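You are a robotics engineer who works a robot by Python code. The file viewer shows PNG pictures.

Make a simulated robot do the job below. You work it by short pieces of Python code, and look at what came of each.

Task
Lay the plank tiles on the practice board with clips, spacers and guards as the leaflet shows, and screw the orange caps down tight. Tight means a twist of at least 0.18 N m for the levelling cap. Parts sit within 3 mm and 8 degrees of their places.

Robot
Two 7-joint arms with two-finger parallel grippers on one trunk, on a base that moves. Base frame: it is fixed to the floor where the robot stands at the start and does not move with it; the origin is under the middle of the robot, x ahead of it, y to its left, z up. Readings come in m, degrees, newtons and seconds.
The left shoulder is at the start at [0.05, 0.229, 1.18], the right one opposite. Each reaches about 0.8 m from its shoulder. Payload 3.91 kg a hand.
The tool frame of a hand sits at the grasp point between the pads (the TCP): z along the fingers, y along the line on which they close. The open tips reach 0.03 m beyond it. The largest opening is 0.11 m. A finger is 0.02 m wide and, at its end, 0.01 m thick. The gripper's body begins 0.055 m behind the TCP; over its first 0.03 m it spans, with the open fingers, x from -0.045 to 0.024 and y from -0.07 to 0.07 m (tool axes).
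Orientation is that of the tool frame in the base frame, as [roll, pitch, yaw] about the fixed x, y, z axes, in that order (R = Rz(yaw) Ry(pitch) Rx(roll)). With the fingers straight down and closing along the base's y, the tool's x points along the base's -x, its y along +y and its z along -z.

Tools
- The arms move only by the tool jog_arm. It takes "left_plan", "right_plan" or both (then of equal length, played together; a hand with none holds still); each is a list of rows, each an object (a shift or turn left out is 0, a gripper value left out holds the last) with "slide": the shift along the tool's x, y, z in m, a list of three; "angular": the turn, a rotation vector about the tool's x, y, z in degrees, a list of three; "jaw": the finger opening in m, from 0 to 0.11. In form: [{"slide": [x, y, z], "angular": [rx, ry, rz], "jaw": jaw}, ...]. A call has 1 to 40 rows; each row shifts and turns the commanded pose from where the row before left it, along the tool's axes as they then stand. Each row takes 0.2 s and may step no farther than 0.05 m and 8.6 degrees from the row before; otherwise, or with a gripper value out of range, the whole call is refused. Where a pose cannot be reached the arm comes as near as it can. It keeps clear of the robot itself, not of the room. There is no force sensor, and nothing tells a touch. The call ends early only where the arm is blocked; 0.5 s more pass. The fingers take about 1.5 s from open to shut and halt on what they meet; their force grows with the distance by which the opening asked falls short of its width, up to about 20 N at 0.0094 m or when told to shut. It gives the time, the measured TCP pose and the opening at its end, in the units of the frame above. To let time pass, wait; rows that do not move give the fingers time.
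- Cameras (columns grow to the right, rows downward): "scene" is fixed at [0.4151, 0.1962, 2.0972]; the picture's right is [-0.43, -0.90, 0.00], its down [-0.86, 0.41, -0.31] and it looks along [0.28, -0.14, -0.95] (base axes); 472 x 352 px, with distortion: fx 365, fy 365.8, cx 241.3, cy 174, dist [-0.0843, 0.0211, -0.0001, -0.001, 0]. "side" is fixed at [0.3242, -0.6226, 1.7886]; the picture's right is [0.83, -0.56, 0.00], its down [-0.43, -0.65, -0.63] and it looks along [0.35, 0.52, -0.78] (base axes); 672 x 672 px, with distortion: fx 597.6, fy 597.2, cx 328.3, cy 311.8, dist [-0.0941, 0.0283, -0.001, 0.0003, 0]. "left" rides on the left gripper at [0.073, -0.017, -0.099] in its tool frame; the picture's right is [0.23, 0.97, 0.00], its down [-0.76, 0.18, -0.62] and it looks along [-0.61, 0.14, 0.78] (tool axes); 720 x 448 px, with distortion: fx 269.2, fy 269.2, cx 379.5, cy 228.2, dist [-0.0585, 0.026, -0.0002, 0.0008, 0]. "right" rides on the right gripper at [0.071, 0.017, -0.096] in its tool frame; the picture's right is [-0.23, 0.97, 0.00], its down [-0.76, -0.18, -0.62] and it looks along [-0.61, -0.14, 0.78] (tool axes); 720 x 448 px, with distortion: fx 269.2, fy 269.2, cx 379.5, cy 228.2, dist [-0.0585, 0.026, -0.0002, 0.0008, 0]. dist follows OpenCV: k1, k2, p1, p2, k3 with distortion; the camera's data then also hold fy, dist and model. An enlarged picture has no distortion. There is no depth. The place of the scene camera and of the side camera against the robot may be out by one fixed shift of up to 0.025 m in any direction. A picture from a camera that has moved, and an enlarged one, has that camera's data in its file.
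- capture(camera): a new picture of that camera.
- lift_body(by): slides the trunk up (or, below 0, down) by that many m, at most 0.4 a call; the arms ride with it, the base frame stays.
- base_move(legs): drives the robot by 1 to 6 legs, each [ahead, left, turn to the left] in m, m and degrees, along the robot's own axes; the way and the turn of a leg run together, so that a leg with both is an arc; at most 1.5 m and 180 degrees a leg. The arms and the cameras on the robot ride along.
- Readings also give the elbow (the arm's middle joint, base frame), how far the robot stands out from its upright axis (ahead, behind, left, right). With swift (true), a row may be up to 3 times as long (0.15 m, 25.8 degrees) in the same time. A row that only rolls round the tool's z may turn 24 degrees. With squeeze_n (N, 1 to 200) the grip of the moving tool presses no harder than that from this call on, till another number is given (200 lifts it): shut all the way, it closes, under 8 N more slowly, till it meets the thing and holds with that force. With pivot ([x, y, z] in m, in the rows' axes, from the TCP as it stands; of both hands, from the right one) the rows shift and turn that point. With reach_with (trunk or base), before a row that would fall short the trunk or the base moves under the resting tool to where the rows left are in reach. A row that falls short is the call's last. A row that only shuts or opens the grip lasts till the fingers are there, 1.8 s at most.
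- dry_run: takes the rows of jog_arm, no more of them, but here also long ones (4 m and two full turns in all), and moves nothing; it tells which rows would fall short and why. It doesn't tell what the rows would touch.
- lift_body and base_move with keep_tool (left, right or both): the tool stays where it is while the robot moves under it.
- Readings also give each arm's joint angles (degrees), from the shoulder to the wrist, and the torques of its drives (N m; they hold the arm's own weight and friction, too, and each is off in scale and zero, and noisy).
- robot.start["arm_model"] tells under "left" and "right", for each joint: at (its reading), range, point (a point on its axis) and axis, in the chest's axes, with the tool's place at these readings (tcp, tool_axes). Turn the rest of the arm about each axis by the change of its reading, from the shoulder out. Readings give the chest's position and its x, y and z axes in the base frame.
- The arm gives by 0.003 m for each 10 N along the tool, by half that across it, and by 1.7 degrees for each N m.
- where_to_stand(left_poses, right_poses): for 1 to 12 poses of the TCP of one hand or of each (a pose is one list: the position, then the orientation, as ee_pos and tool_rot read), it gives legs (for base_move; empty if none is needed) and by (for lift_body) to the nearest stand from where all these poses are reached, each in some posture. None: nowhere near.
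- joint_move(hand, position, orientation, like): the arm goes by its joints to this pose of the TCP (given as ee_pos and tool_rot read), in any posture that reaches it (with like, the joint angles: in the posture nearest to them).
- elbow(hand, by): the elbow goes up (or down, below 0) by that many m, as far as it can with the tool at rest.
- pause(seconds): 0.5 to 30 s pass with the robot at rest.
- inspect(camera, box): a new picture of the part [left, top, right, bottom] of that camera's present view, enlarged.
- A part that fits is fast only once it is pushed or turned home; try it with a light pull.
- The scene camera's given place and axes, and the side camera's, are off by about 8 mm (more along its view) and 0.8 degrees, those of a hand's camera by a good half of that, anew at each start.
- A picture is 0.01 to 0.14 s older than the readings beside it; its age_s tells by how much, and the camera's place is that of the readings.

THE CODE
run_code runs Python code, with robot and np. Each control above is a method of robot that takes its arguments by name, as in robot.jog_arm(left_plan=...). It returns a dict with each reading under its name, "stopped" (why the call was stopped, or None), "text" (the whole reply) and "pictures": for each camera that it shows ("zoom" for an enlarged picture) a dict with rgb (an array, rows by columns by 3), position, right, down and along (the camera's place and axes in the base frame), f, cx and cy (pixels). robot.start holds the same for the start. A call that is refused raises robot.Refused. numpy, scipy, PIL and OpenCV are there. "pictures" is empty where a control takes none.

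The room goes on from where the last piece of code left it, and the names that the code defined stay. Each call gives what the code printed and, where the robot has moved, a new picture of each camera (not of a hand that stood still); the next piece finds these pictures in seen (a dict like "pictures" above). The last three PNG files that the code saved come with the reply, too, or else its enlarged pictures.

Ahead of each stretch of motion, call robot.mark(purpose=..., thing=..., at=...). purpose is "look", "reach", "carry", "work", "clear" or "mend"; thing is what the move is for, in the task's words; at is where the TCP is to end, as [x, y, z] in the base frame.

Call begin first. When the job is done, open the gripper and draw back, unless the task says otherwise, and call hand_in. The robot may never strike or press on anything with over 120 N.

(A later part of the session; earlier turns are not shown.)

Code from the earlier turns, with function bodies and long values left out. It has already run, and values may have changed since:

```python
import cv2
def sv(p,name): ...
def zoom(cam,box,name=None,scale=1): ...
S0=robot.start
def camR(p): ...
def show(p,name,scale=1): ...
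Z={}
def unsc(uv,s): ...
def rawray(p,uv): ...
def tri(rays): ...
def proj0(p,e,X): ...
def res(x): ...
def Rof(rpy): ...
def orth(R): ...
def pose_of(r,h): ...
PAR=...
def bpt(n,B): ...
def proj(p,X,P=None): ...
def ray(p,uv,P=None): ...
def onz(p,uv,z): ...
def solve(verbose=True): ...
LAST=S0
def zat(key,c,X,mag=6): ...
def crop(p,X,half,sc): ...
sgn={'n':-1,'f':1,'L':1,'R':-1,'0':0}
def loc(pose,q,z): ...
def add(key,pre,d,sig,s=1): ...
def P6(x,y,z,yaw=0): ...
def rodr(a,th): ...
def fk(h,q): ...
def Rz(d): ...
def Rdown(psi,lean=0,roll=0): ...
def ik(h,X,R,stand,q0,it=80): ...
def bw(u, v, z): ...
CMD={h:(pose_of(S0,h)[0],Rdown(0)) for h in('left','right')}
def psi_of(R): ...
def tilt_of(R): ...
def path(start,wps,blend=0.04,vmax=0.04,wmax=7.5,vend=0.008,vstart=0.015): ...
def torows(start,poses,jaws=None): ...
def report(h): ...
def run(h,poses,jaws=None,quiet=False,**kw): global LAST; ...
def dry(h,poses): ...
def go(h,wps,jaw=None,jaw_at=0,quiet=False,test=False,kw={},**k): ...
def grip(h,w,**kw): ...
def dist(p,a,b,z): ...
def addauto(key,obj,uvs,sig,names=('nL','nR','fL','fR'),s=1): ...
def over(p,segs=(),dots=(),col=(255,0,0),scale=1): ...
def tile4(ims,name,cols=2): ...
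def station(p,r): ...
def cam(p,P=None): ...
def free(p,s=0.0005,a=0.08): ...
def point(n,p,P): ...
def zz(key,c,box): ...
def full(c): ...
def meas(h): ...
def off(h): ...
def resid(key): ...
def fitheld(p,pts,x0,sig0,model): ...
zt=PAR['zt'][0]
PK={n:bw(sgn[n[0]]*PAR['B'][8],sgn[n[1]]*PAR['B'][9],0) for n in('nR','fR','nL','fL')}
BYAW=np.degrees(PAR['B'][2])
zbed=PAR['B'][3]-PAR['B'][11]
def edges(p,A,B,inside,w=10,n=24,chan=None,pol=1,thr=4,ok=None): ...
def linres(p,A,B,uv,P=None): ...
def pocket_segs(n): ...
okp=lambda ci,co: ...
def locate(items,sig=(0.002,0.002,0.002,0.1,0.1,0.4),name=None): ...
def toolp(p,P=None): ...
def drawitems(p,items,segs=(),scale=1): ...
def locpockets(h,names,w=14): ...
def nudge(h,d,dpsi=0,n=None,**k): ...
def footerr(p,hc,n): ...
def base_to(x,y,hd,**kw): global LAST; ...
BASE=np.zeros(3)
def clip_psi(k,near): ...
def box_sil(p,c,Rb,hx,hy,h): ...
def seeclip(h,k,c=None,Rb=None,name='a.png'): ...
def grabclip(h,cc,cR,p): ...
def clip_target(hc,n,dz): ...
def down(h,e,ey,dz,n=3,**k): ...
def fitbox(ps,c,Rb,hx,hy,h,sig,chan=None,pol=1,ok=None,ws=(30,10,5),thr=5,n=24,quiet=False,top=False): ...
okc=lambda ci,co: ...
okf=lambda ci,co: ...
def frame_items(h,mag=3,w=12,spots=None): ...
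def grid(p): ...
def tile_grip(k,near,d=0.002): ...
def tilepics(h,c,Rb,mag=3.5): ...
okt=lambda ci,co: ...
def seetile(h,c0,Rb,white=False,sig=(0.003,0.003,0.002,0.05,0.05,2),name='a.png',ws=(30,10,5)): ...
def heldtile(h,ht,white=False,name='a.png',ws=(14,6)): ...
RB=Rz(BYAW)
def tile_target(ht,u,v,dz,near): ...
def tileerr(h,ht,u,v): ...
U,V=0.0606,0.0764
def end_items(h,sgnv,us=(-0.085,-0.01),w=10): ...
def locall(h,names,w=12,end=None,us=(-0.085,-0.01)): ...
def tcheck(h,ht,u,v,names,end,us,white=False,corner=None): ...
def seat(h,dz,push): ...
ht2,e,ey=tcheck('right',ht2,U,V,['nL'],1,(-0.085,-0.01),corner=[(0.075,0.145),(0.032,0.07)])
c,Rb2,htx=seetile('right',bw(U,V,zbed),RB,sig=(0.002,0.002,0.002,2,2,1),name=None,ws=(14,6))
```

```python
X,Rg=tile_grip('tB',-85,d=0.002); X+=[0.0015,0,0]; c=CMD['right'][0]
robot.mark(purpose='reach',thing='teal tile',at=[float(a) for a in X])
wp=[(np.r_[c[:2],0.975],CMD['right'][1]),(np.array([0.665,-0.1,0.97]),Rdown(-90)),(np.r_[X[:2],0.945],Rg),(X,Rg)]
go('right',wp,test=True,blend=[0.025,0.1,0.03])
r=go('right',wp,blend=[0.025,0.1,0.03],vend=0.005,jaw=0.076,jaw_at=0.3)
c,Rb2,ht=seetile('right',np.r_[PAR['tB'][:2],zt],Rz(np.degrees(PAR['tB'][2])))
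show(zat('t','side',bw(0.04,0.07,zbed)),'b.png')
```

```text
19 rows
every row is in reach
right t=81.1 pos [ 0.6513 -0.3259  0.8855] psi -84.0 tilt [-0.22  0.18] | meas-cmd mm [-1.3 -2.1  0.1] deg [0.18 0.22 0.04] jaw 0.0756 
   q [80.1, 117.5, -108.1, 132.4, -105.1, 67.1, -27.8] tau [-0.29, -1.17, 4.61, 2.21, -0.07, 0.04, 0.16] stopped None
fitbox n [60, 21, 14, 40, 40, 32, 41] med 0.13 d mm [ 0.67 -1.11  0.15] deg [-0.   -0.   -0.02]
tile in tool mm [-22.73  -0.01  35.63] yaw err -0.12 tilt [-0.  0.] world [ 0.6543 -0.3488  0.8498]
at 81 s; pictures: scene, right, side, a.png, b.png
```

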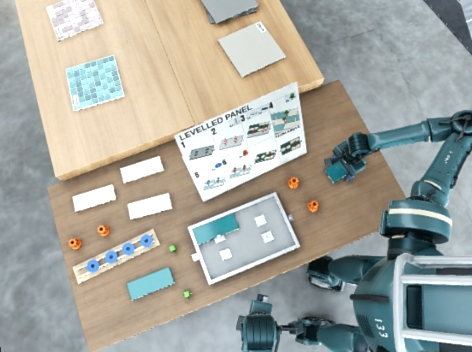

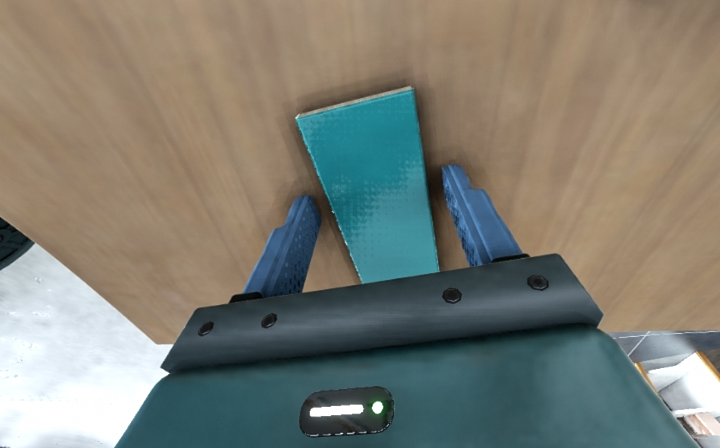

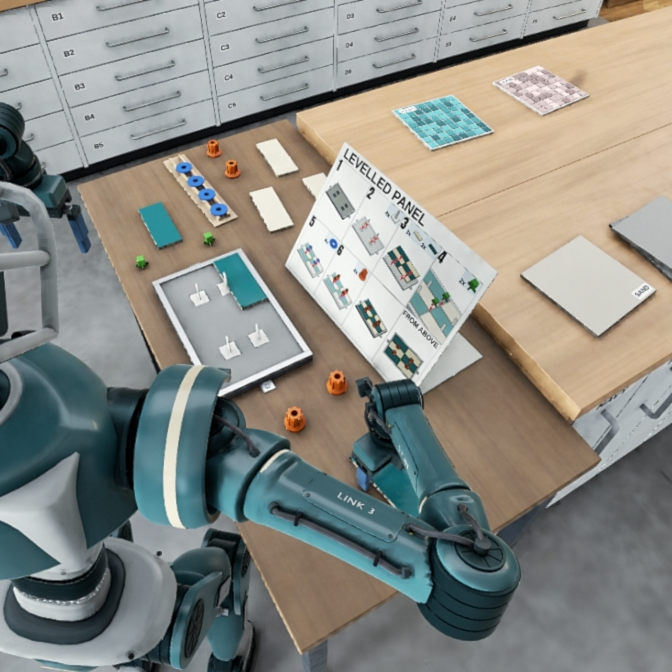

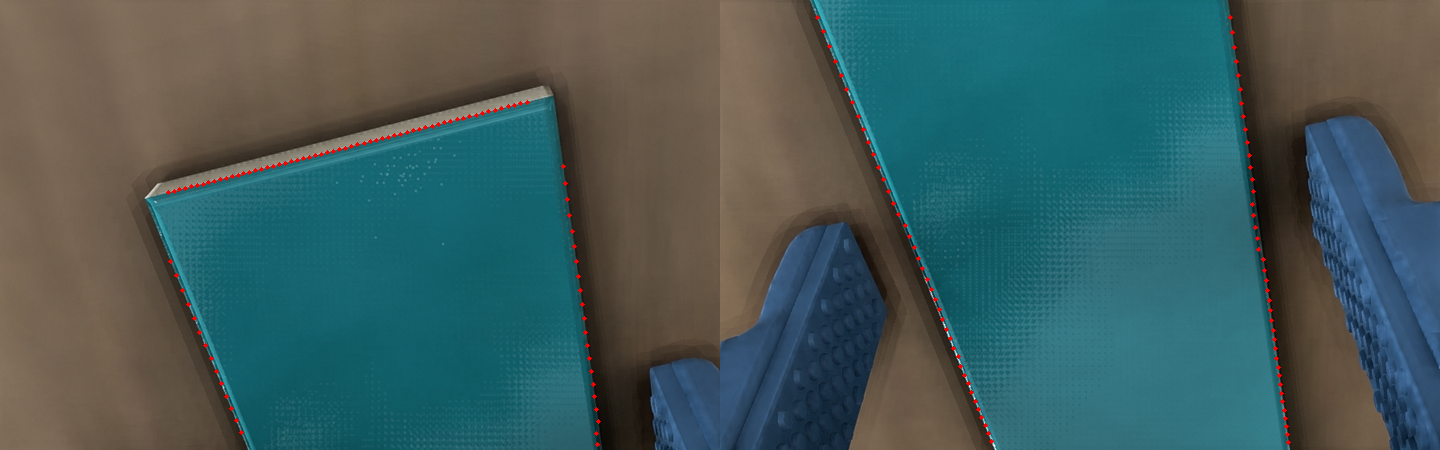

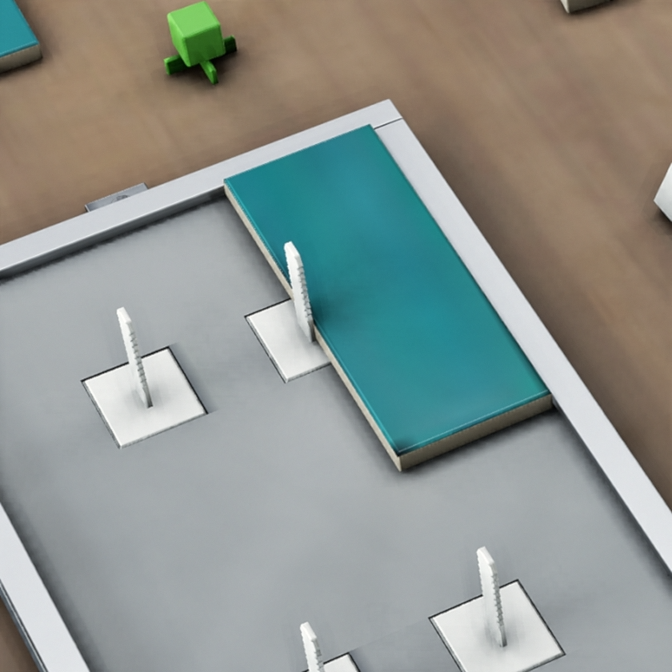

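```python
def grabtile(h,c,Rb2,ht,zin,white=False):
    t,R=meas(h); d=R@np.array([0,ht[0][1],ht[0][2]-zin]); T=CMD[h]
    r=run(h,[(T[0]+d,T[1])]*2,[None,0.0])
    return seetile(h,c,Rb2,white,name=None)
c,Rb2,ht=grabtile('right',c,Rb2,ht,0.0344)
assert 0.055<LAST['right_gripper_width']<0.059 and ht[0][2]<0.0355
tg,Rt=tile_target(ht,-U-0.003,V,0.010,-90); tg+=[0.001,0.0015,0]; c=CMD['right'][0]
robot.mark(purpose='carry',thing='teal tile',at=[float(a) for a in tg])
wp=[(np.r_[c[:2],0.97],CMD['right'][1]),(np.array([0.615,-0.08,0.975]),Rdown(-90)),(np.r_[tg[:2]-[0.002,0],0.975],Rt),(tg,Rt)]
r=go('right',wp,blend=[0.04,0.1,0.025],vend=0.005,vstart=0.008,vmax=0.035)
ht2,e,ey=tcheck('right',ht,-U,V,['fL'],1,(-0.02,0.025),corner=[(-0.075,0.145),(-0.032,0.07)])
```

```text
right t=82.5 pos [ 0.6499 -0.3259  0.884 ] psi -83.9 tilt [-0.2  -0.02] | meas-cmd mm [-2.7 -2.1 -0.2] deg [-0.02  0.2   0.14] jaw 0.0575 
   q [79.9, 117.1, -108.1, 132.3, -105.3, 67.1, -27.4] tau [-0.34, -0.45, 4.34, 2.01, -0.01, -0.05, 0.09] stopped None
fitbox n [60, 20, 15, 38, 38, 31, 39] med 0.16 d mm [-0.81 -0.08  0.05] deg [ 0. -0.  0.]
tile in tool mm [-22.89  -0.2   34.75] yaw err -0.11 tilt [-0. -0.] world [ 0.6534 -0.3488  0.8499]
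right t=87.3 pos [0.525  0.2035 0.9097] psi -93.4 tilt [0.21 0.09] | meas-cmd mm [-3.3 -2.5 -0.2] deg [ 0.09 -0.21  0.14] jaw 0.0575 
   q [80.9, 10.0, -91.2, 68.7, -97.5, 84.2, 23.7] tau [15.71, -3.02, 6.01, 1.6, -0.06, 0.03, 0.1] stopped None
locate: n 102 med|r| 0.06 d mm [ 0.09 -0.36 -0.68] deg [ 0.01  0.03 -0.03] sd [0.05 0.07 0.09]
  edge res [(14, 0.0), (12, -0.0), (16, 0.0), (16, -0.0), (14, -0.1), (30, 0.0)]
fitbox n [60, 20, 14, 33, 34, 29, 36] med 0.19 d mm [-0.   -0.38 -0.76] deg [ 0.04  0.01 -0.05]
tile in tool mm [-22.92  -0.27  34.82] yaw err -0.14 tilt [-0.38 -0.1 ] world [0.5234 0.1808 0.8742]
tile to go (board axes) mm [ 5.21  1.05 -9.11] yaw -0.06 tilt [-0.37 -0.12]
at 87 s; pictures: scene, right, side, a.png
```

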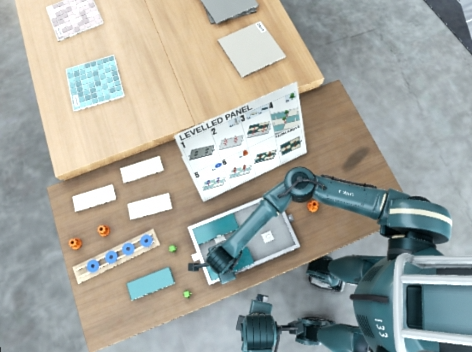

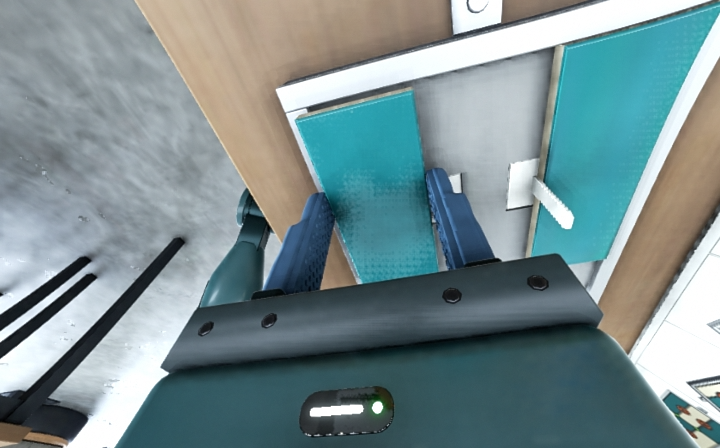

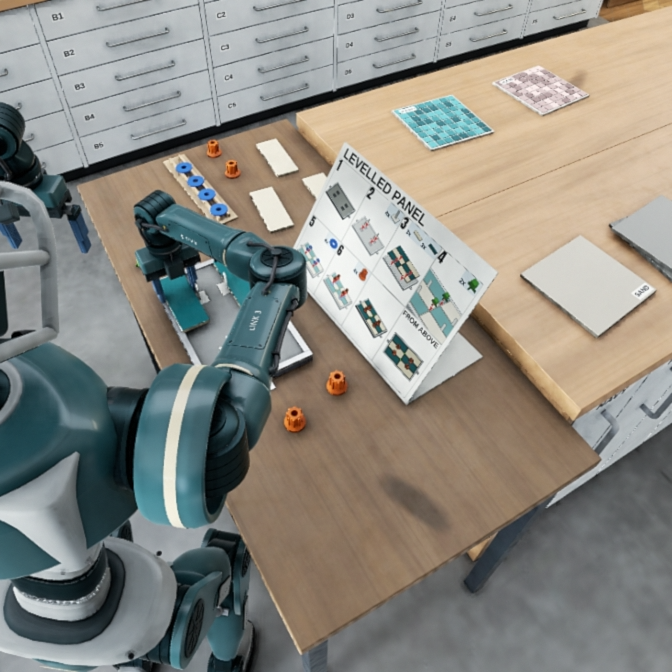

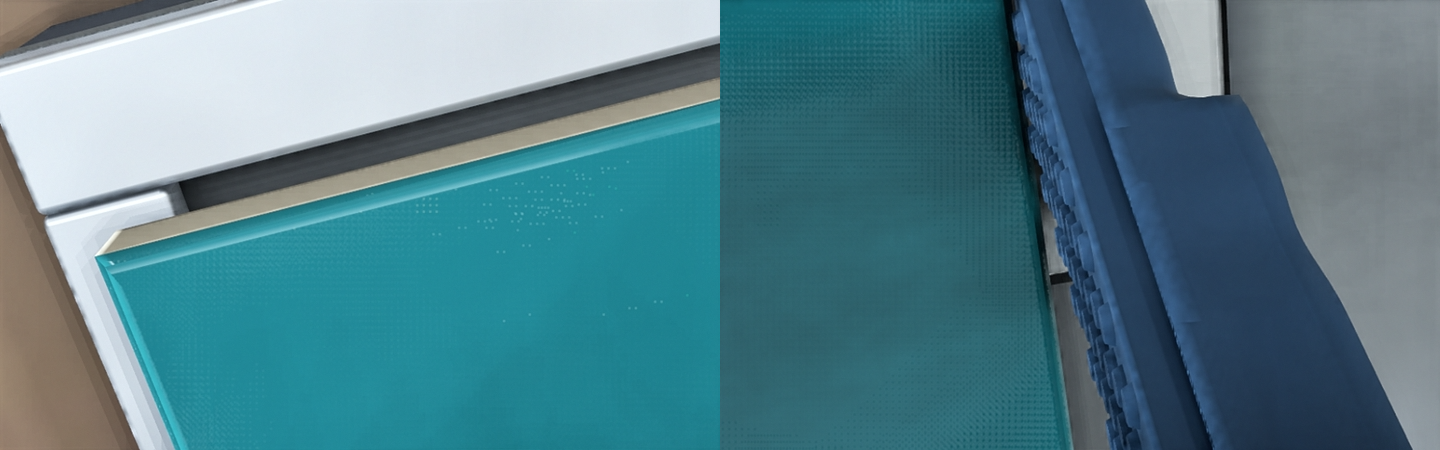

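```python
r=down('right',RB[:2,:2]@[0.0048,0.0007],ey,-0.0038)
ht2,e,ey=tcheck('right',ht2,-U,V,['fL'],1,(-0.02,0.025),corner=[(-0.075,0.145),(-0.032,0.07)])
```

```text
right t=88.3 pos [0.5318 0.2056 0.9061] psi -93.4 tilt [ 0.2  -0.01] | meas-cmd mm [-1.3 -0.8  0. ] deg [-0.01 -0.2   0.21] jaw 0.0575 
   q [80.7, 9.9, -91.2, 67.2, -97.5, 83.8, 22.3] tau [15.79, -3.31, 5.77, 1.35, -0.1, 0.03, 0.06] stopped None
locate: n 117 med|r| 0.10 d mm [-0.42 -1.07  0.32] deg [ 0.02  0.02 -0.1 ] sd [0.05 0.06 0.07]
  edge res [(1, 2.8), (14, 0.2), (16, -0.0), (16, 0.0), (16, -0.1), (9, -0.3), (15, 0.0), (30, 0.0)]
fitbox n [60, 18, 13, 31, 39, 24, 37] med 0.15 d mm [-0.48 -1.03  0.32] deg [ 0.05  0.05 -0.1 ]
tile in tool mm [-22.9   -0.27  34.8 ] yaw err -0.14 tilt [-0.34 -0.08] world [0.53   0.1824 0.8712]
tile to go (board axes) mm [-1.26 -1.05 -6.03] yaw -0.04 tilt [-0.33 -0.1 ]
at 88 s; pictures: scene, right, side, a.png
```

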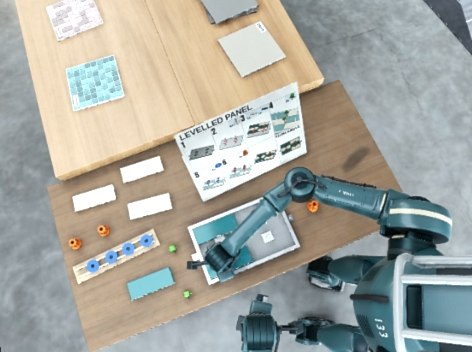

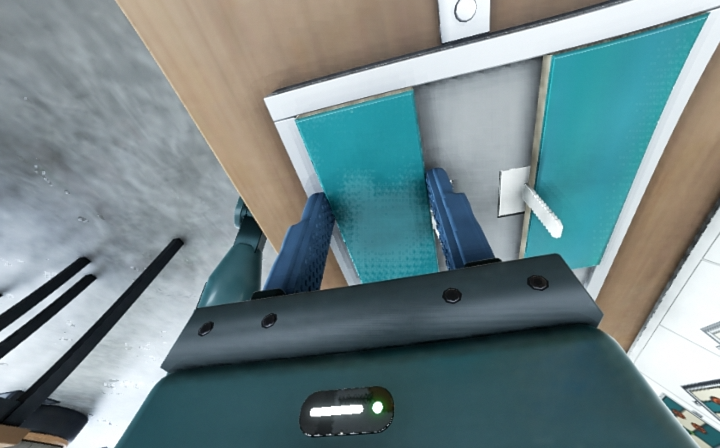

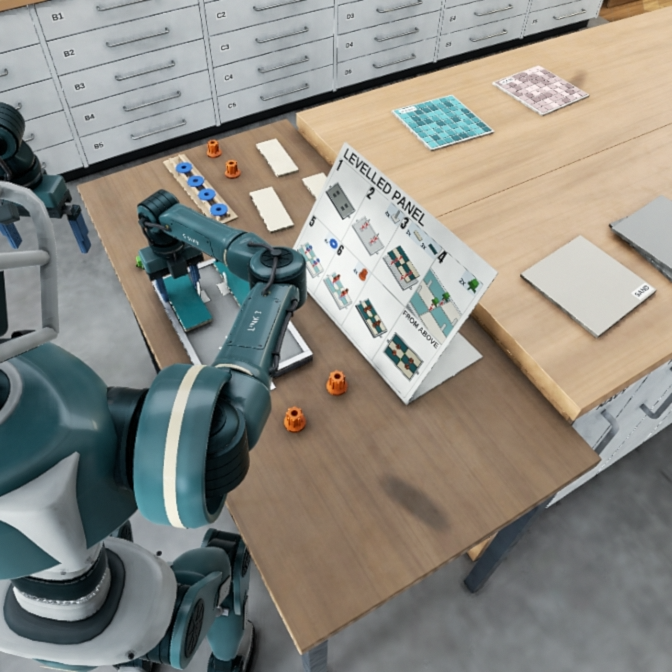

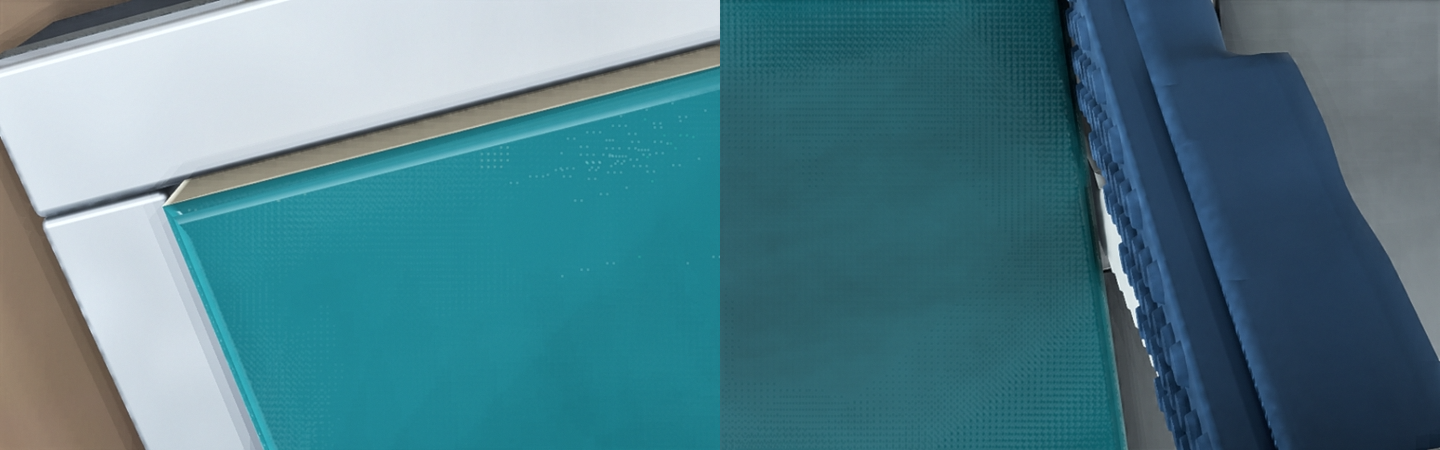

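```python
r=down('right',RB[:2,:2]@[-0.0013,-0.0012],0,-0.0016)
ht2,e,ey=tcheck('right',ht2,-U,V,['fL'],1,(-0.02,0.025),corner=[(-0.075,0.145),(-0.032,0.07)])
```

```text
right t=89.0 pos [0.5295 0.2039 0.9053] psi -93.4 tilt [ 0.2  -0.01] | meas-cmd mm [-2.3 -1.4  0.8] deg [-0.01 -0.2   0.21] jaw 0.0575 
   q [80.6, 10.2, -91.3, 67.9, -97.6, 83.8, 22.7] tau [15.76, -3.44, 5.9, 1.21, 0.01, 0.09, 0.08] stopped None
locate: n 115 med|r| 0.12 d mm [ 0.62 -0.69  0.22] deg [ 0.03  0.05 -0.05] sd [0.05 0.06 0.07]
  edge res [(14, 0.2), (15, -0.0), (16, 0.0), (16, -0.2), (9, -0.3), (15, -0.0), (30, 0.1)]
fitbox n [60, 18, 13, 33, 37, 30, 39] med 0.22 d mm [ 0.55 -0.68  0.16] deg [ 0.01  0.08 -0.06]
tile in tool mm [-22.91  -0.28  34.86] yaw err -0.15 tilt [-0.3  -0.07] world [0.5293 0.1807 0.8704]
tile to go (board axes) mm [-0.63  0.77 -5.28] yaw -0.07 tilt [-0.3  -0.09]
at 89 s; pictures: scene, side, a.png
```

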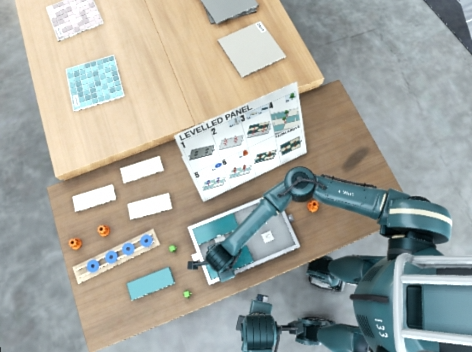

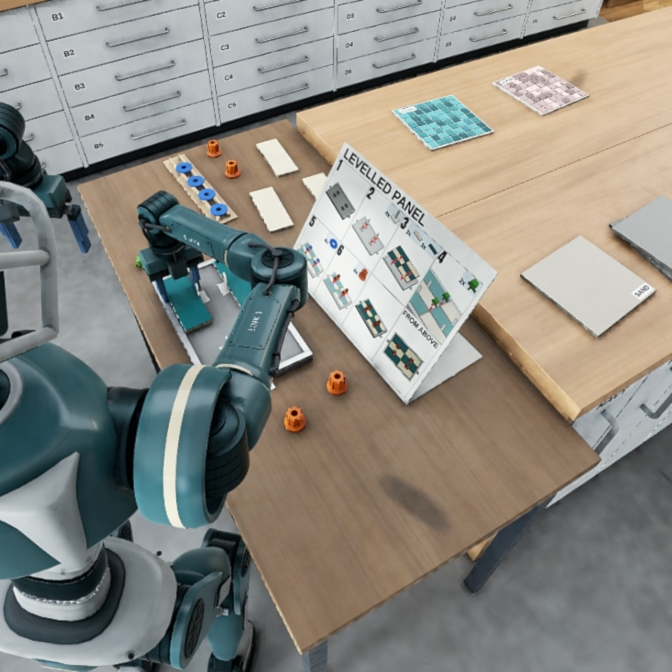

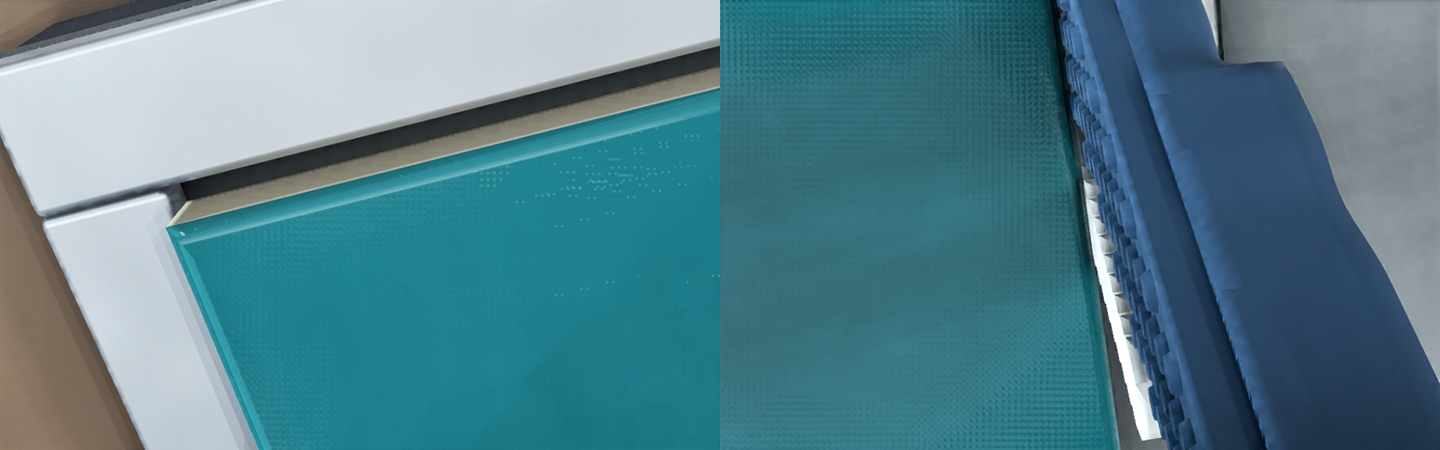

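```python
t,R=CMD['right']
r=run('right',[(t+RB@np.array(q)*1e-3,R) for q in [(-0.4,0.3,-1.5),(-0.4,0.4,-3.2),(-0.9,1.0,-4.2),(-1.4,1.6,-4.6)]])
ht2,e,ey=tcheck('right',ht2,-U,V,['fL'],1,(-0.02,0.025),corner=[(-0.075,0.145),(-0.032,0.07)])
```

```text
right t=89.9 pos [0.5313 0.204  0.9005] psi -93.4 tilt [0.11 0.09] | meas-cmd mm [ 0.8 -3.   0.6] deg [ 0.09 -0.11  0.21] jaw 0.0575 
   q [80.2, 9.9, -91.5, 67.3, -97.8, 83.4, 22.5] tau [14.28, -3.67, 5.32, 1.39, 0.01, 0.0, 0.08] stopped None
locate: n 124 med|r| 0.09 d mm [-1.1   0.21  0.08] deg [ 0.05  0.04 -0.06] sd [0.04 0.06 0.07]
  edge res [(14, 0.1), (24, 0.0), (16, 0.1), (16, -0.1), (9, -0.2), (15, 0.0), (30, 0.1)]
fitbox n [60, 20, 15, 34, 35, 25, 36] med 0.20 d mm [-1.13  0.24  0.07] deg [ 0.04 -0.01 -0.05]
tile in tool mm [-22.92  -0.26  34.85] yaw err -0.14 tilt [-0.26 -0.08] world [0.5281 0.1816 0.8665]
tile to go (board axes) mm [ 0.63 -0.06 -1.35] yaw -0.07 tilt [-0.25 -0.1 ]
at 90 s; pictures: scene, right, side, a.png
```

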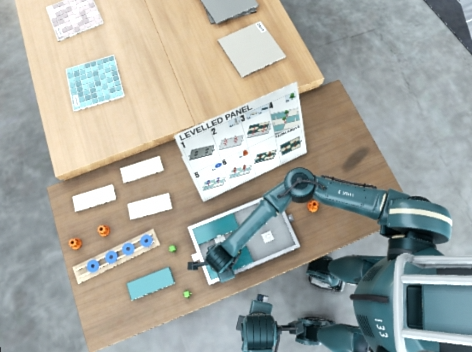

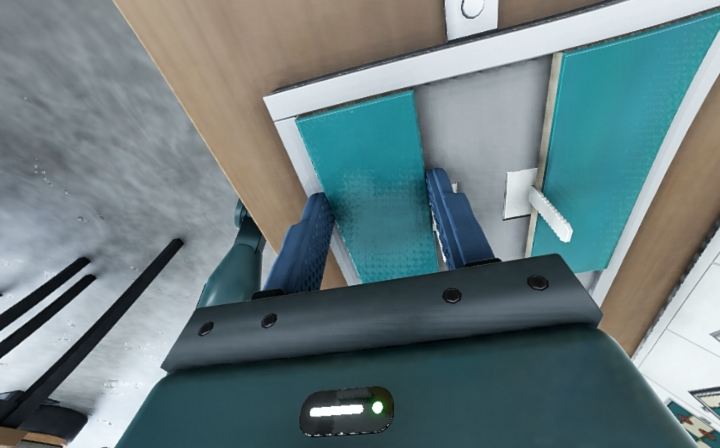

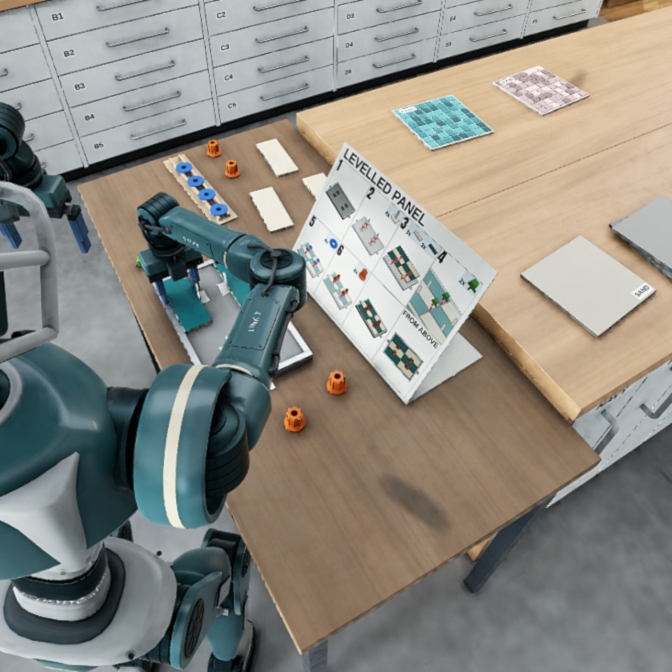

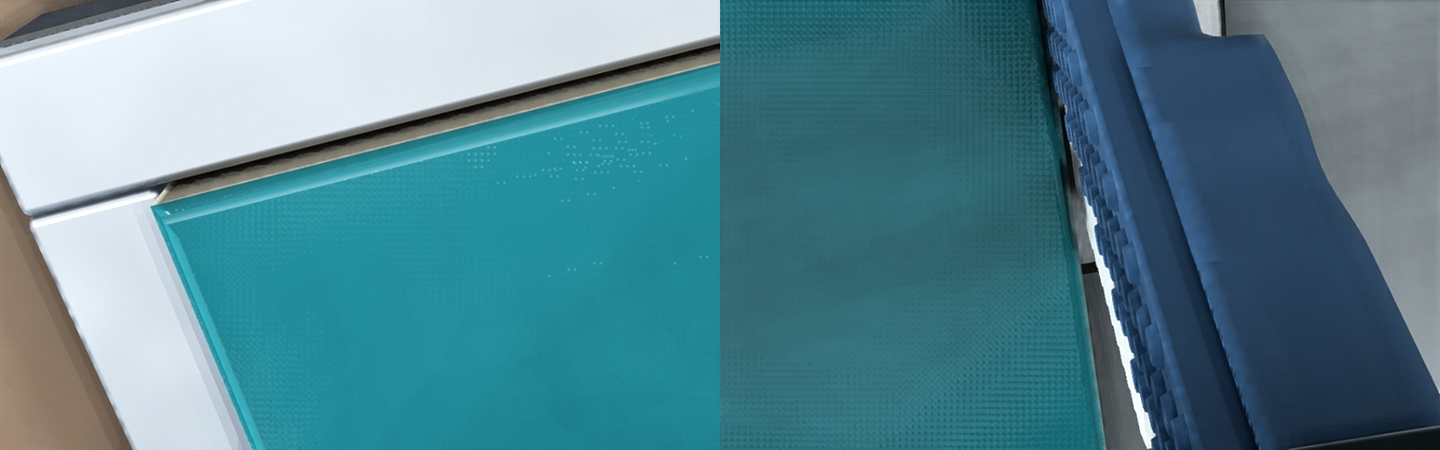

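```python
robot.mark(purpose='clear',thing='teal tile',at=[0.68,-0.18,1.03])
r=grip('right',0.072,quiet=True)
c=CMD['right'][0]
r=go('right',[(np.r_[c[:2],0.985],CMD['right'][1]),(np.array([0.68,-0.18,1.03]),Rdown(-60))],blend=[0.03],vend=0.015,jaw=0.045,jaw_at=0.5)
show(zat('t','scene',bw(0,0,zbed),4),'a.png',2)
TL={k:(tile_grip(k,85)[0],psi_of(tile_grip(k,85)[1])) for k in('wA','wB','wC','tC')}
TL.update({'TfR':(bw(U,-0.1,0.9),86),'TnR':(bw(-U,-0.1,0.9),86),'TmL':(bw(0,0.053,0.9),86),'TmR':(bw(0,-0.1,0.9),86),'s1':(np.r_[PAR['s1'][:2],0.89],86),'s2':(np.r_[PAR['s2'][:2],0.89],76),'g4':(np.r_[PAR['g4'][:2],0.895],90),'k4':(np.r_[PAR['k4'][:2],0.89],90),'k3':(np.r_[PAR['k3'][:2],0.89],90)})
for st in [(0.215,0.27,-50,1.185),(0.19,0.23,-12,1.185)]:
    print(st)
    for k,(X,psi) in TL.items():
        q,e,mg,pts=ik('left',X,Rdown(psi),st,[80,50,-90,80,-90,80,0])
        print('  ',k,q.round(0),'err %.4f margin %.0f'%(e,mg),'elbow',pts[3].round(2))
```

```text
right t=94.0 pos [ 0.6811 -0.1798  1.0313] psi -60.1 tilt [-0.27  0.07] | meas-cmd mm [1.1 0.2 1.3] deg [ 0.07  0.27 -0.1 ] jaw 0.0445 
   q [88.6, 90.0, -79.8, 125.4, -84.7, 97.0, -33.0] tau [4.86, -2.96, 5.17, 0.32, -0.14, -0.04, 0.15] stopped None
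(0.215, 0.27, -50, 1.185)
   wA [ 66.  90. -86. 101. -94.  70. -38.] err 0.0000 margin 43 elbow [0.67 0.57 1.18]
   wB [ 73.  69. -87.  56. -88.  76. -59.] err 0.0000 margin 39 elbow [0.72 0.46 1.15]
   wC [ 63.  92. -87.  64. -78.  69. -78.] err 0.0000 margin 46 elbow [0.67 0.57 1.18]
   tC [  46.  122.  -99.  144. -125.   48.   -5.] err 0.0587 margin 0 elbow [0.56 0.64 1.29]
   TfR [ 83.  35. -97.  93. -97.  79.  15.] err 0.0000 margin 36 elbow [0.72 0.28 1.15]
   TnR [  83.   27. -100.  107.  -99.   79.   37.] err 0.0000 margin 36 elbow [0.7  0.24 1.15]
   TmL [  76.   60.  -96.  130. -107.   81.   28.] err 0.0000 margin 14 elbow [0.73 0.42 1.14]
   TmR [ 83.  32. -98. 101. -98.  79.  26.] err 0.0000 margin 36 elbow [0.71 0.27 1.15]
   s1 [  58.  102.  -88.  137. -108.   66.   -4.] err 0.0000 margin 7 elbow [0.63 0.61 1.21]
   s2 [  43.  106.  -99.  144. -142.   68.   17.] err 0.2010 margin 0 elbow [0.62 0.61 1.23]
   g4 [  52.  132. -102.  111.  -76.   43.  -70.] err 0.0000 margin 15 elbow [0.51 0.65 1.3 ]
   k4 [  64.  119. -103.   85.  -72.   57.  -81.] err 0.0000 margin 28 elbow [0.56 0.65 1.24]
   k3 [ 60. 114. -94.  98. -81.  58. -59.] err 0.0000 margin 33 elbow [0.58 0.64 1.24]
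(0.19, 0.23, -12, 1.185)
   wA [ 80.  27. -93.  55. -93.  79. -59.] err 0.0000 margin 36 elbow [0.59 0.5  1.14]
   wB [ 80.   1. -91.   2. -89.  78. -84.] err 0.0858 margin 0 elbow [0.58 0.37 1.13]
   wC [ 79.  24. -90.  16. -88.  78. -94.] err 0.0489 margin 14 elbow [0.59 0.49 1.13]
   tC [  72.   68.  -92.  126. -107.   78.  -23.] err 0.0000 margin 18 elbow [0.47 0.69 1.14]
   TfR [ 80. -16. -95.  47. -95.  82. -18.] err 0.0000 margin 7 elbow [0.55 0.28 1.13]
   TnR [ 81. -12. -98.  76. -97.  82.   8.] err 0.0000 margin 11 elbow [0.56 0.3  1.14]
   TmL [  84.   17. -100.   99.  -98.   79.    1.] err 0.0000 margin 36 elbow [0.6  0.45 1.15]
   TmR [ 81. -12. -97.  64. -96.  82.  -4.] err 0.0000 margin 11 elbow [0.56 0.3  1.14]
   s1 [  79.   47.  -96.  106. -101.   79.  -22.] err 0.0000 margin 36 elbow [0.55 0.61 1.14]
   s2 [  74.   56.  -99.  138. -113.   82.   -7.] err 0.0000 margin 6 elbow [0.52 0.65 1.13]
   g4 [ 74.  74. -88.  88. -94.  76. -64.] err 0.0000 margin 39 elbow [0.44 0.71 1.16]
   k4 [ 77.  56. -89.  50. -90.  78. -84.] err 0.0000 margin 37 elbow [0.52 0.64 1.14]
   k3 [ 79.  51. -91.  62. -92.  78. -67.] err 0.0000 margin 37 elbow [0.54 0.62 1.14]
at 94 s; pictures: scene, right, side, a.png
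```

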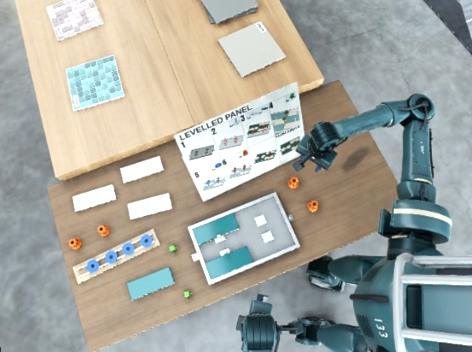

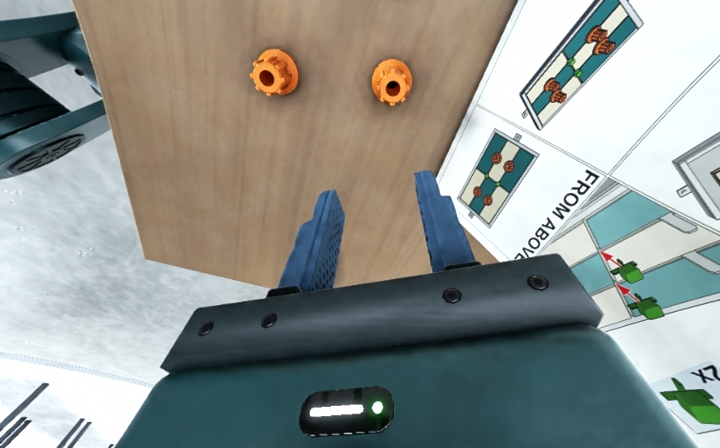

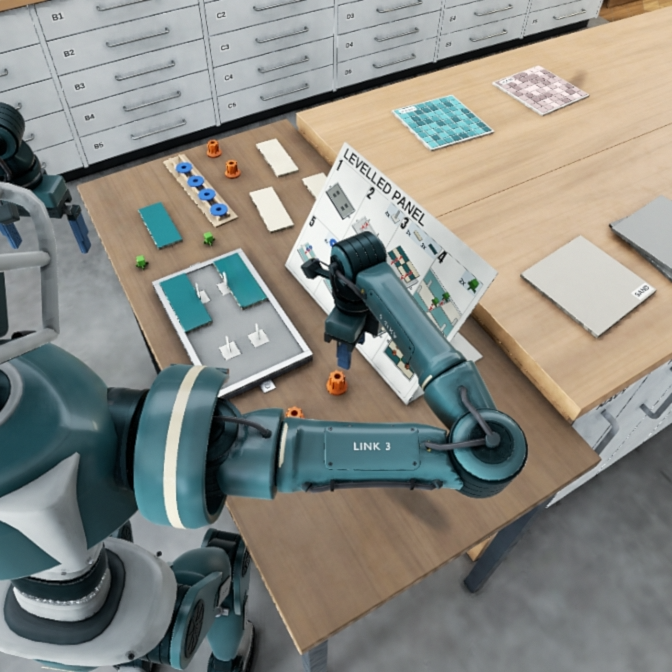

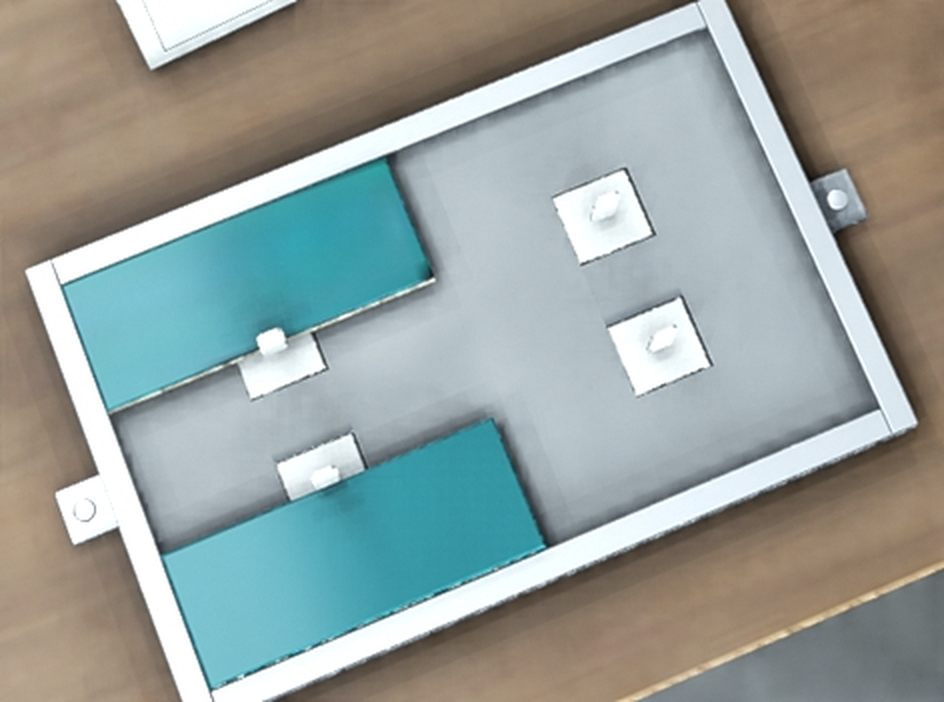

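```python
robot.mark(purpose='reach',thing='white tile',at=[0.824,0.326,0.885])
BASE[:]=[0.1814,-0.1928,51.1]
r=base_to(0.213,0.27,-50)
```

```text
time_s: 99.0
left_ee_pos: [0.5621, 0.0474, 1.1518]
left_tool_rot: [180.0, 0.1, 132.1]
left_gripper_width: 0.1099
left_joint angles: [103.3, 34.5, -75.7, 105.6, -72.9, 107.5, -104.8]
left_joint torques: [12.08, -0.27, 5.9, -0.93, -0.02, -0.02, -0.11]
left_elbow: [0.7021, 0.2931, 1.2442]
right_ee_pos: [0.1402, -0.2305, 1.0313]
right_tool_rot: [-179.9, 0.0, 20.7]
right_gripper_width: 0.0445
right_joint angles: [88.6, 89.9, -79.9, 125.4, -84.8, 97.0, -32.8]
right_joint torques: [5.27, -2.76, 5.43, 0.05, -0.02, 0.07, 0.11]
right_elbow: [-0.1461, -0.15, 1.183]
trunk travel left (down, up): [-0.4, 0.103]
robot x, y, heading: [0.2073, 0.27, -48.2]
stands out: [0.445, 0.295, 0.453, 0.6]
chest position: [0.2075, 0.2636, 1.1801]
chest axes: [[0.6695, -0.7429, -0.0002], [0.7429, 0.6695, -0.0002], [0.0003, 0.0, 1.0]]
cut short: leg 1
at 99 s; pictures: scene, right, left, side
```

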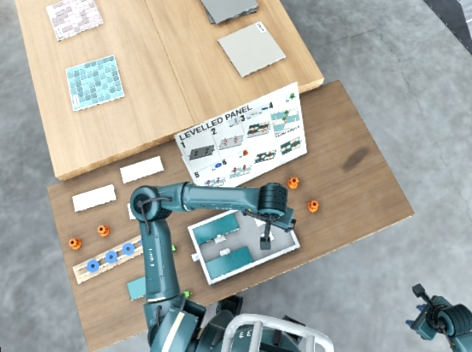

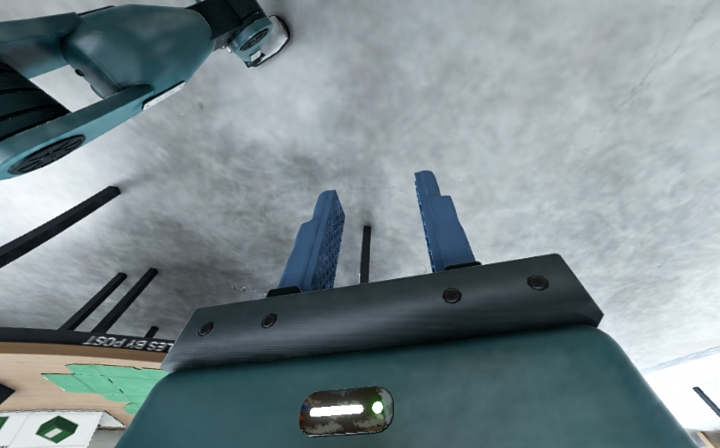

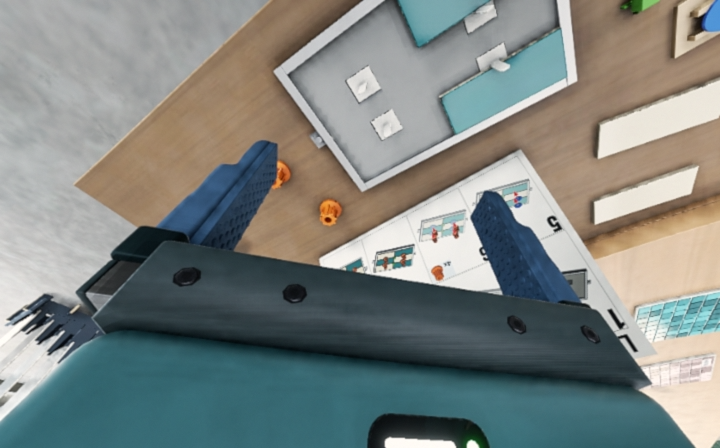

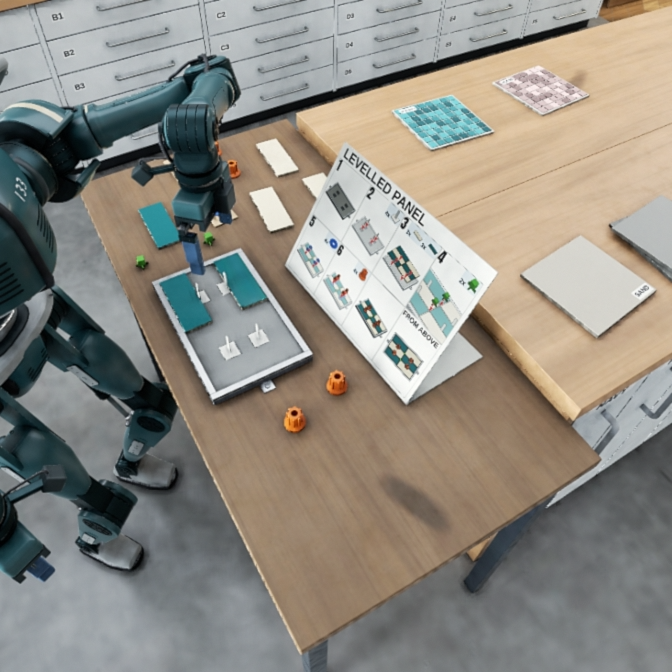

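```python
print(r['stopped'])
a=S0['pictures']['side']['rgb'].astype(np.float32).mean(2); b=seen['side']['rgb'].astype(np.float32).mean(2)
for nm,(x0,y0,x1,y1) in {'leaflet':(330,170,480,370),'table corner':(270,590,360,660),'board end':(205,360,320,410)}.items():
    print(nm,cv2.phaseCorrelate(a[y0:y1,x0:x1].copy(),b[y0:y1,x0:x1].copy()))
CMD['left']=(CMD['left'][0],Rdown(-47.97)); CMD['right']=(CMD['right'][0],Rdown(-60-99.07))
zz('L1_a','left',[262,50,412,140]); zz('L1_b','left',[305,135,425,230]); zz('L1_c','left',[465,15,595,100]); zz('L1_d','left',[585,110,719,230])
tile4([Z[k]['rgb'] for k in('L1_a','L1_b','L1_c','L1_d')],'a.png')
for k,n in [('L1_a','O_nR'),('L1_a','PnR_nR'),('L1_b','O_fR'),('L1_b','k2'),('L1_c','O_fL'),('L1_d','wA_fR'),('L1_d','wB_fR')]: print(k,n,proj(Z[k],point(n,Z[k],PAR)))
```

```text
None
leaflet ((0.00510018390579603, 0.004904206305667458), 0.9832532777150472)
table corner ((0.05945487043410935, -0.07782433299438907), 0.9791842388518063)
board end ((0.07764115242876812, -0.04407315514836796), 0.9854970073699951)
L1_a O_nR [ 56.3568 108.4622]
L1_a PnR_nR [399.9971 158.7722]
L1_b O_fR [347.1309 269.4808]
L1_b k2 [188.3639 400.1539]
L1_c O_fL [608.2891 337.4681]
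L1_d wA_fR [162.4247 180.9507]
L1_d wB_fR [148.6659 427.3119]
at 99 s; pictures: a.png
```

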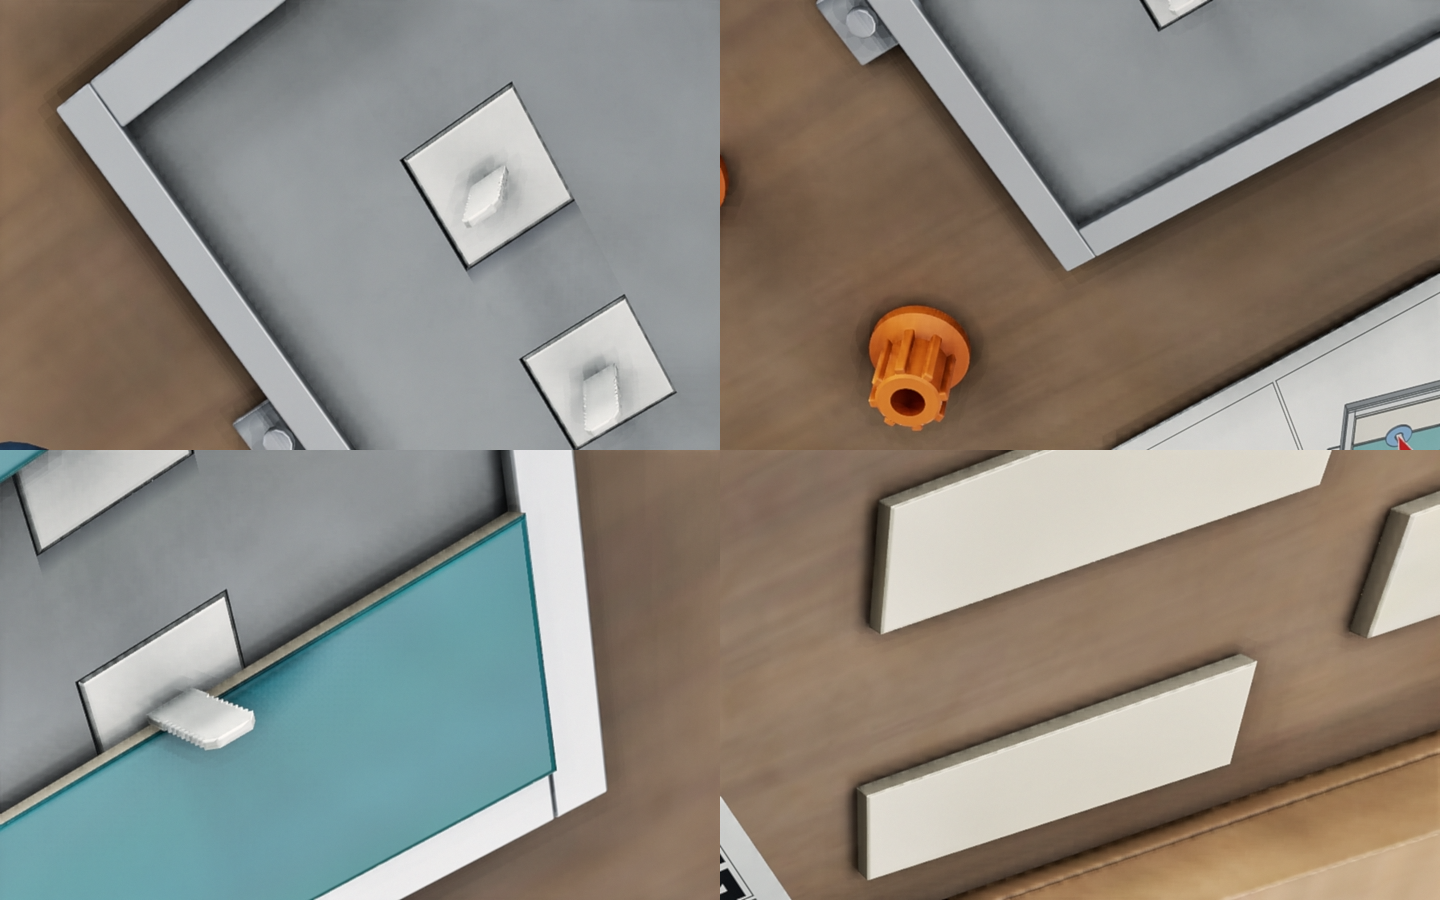

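```python
free(Z['L1_a'])
add('L1_a','',{'O_nR':(56,108),'I_nR':(124,126),'PnR_nR':(400,159),'PnR_nL':(512,81),'PnR_fL':(575,202),'PnR_fR':(467,270),'PfR_nR':(519,359),'PfR_nL':(625,294),'PfR_fL':(677,393)},1.0)
add('L1_b','',{'O_fR':(347,271),'k2':(188,401),'PfR_fR':(438,31)},1.0)
add('L1_c','',{'O_fL':(607,341),'PfL_nR':(77,232),'PfL_nL':(227,140)},1.2)
add('L1_d','',{'wA_nR':(169,55),'wA_fR':(161,184),'wA_fL':(600,34),'wB_nR':(147,345),'wB_fR':(148,430),'wB_nL':(537,211),'wB_fL':(511,313),'wC_fR':(647,188)},2.0)
sd=solve(False)
def refresh():
    global PK,BYAW,zbed,zt,RB
    PK={n:bw(sgn[n[0]]*PAR['B'][8],sgn[n[1]]*PAR['B'][9],0) for n in('nR','fR','nL','fL')}
    BYAW=np.degrees(PAR['B'][2]); zbed=PAR['B'][3]-PAR['B'][11]; zt=PAR['zt'][0]; RB=Rz(BYAW)
    for k in ('B','F','left','right','zt'): print(k,PAR[k],sd[k] if k=='left' else '')
refresh()
X,Rg=tile_grip('wA',85,d=-0.003); X+=[0.0005,0,0]
robot.mark(purpose='reach',thing='white tile',at=[float(a) for a in X])
wp=[(np.array([0.72,0.29,1.0]),Rdown(45)),(np.r_[X[:2],0.94],Rg),(X,Rg)]
go('left',wp,test=True,blend=[0.1,0.025])
r=go('left',wp,blend=[0.1,0.025],vend=0.005,jaw=0.076,jaw_at=0.2)
okw=lambda ci,co: ci.mean()>120 and co[2]<co[0]-5 and ci.mean()>co.mean()+15
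c,Rb2,ht=seetile('left',np.r_[PAR['wA'][:2],zt],Rz(np.degrees(PAR['wA'][2])),white=True)
```

```text
B [ 0.5845  0.1015 -0.0641  0.8695  0.1026  0.1642  0.0907  0.152   0.0304  0.0765  0.0163  0.0043  0.0178] 
F [0.0097 0.0301 0.0007] 
left [-0.0027  0.0015  0.0026 -0.0089  0.0047 -0.0066 -0.0004] [0.0004 0.0006 0.0009 0.0017 0.0017 0.0016 0.002 ]
right [ 0.0005 -0.0012 -0.013   0.0035 -0.0012  0.0003 -0.0051] 
zt [0.8497] 
21 rows
every row is in reach
left t=103.8 pos [0.8227 0.3254 0.8902] psi 79.7 tilt [-0.13 -0.18] | meas-cmd mm [ 0.2 -1.3 -0.2] deg [-0.18  0.13 -0.17] jaw 0.076 
   q [80.5, 87.5, -98.6, 98.5, -93.0, 72.0, -40.8] tau [6.53, 1.82, 6.23, 0.8, -0.06, -0.06, -0.03] stopped None
fitbox n [14, 60, 13, 30, 36, 33, 40] med 0.04 d mm [1.31 0.36 1.32] deg [-0.    0.   -0.12]
tile in tool mm [-25.84  -0.12  39.51] yaw err 0.07 tilt [0. 0.] world [0.8275 0.3507 0.851 ]
at 104 s; pictures: scene, left, side, a.png
```

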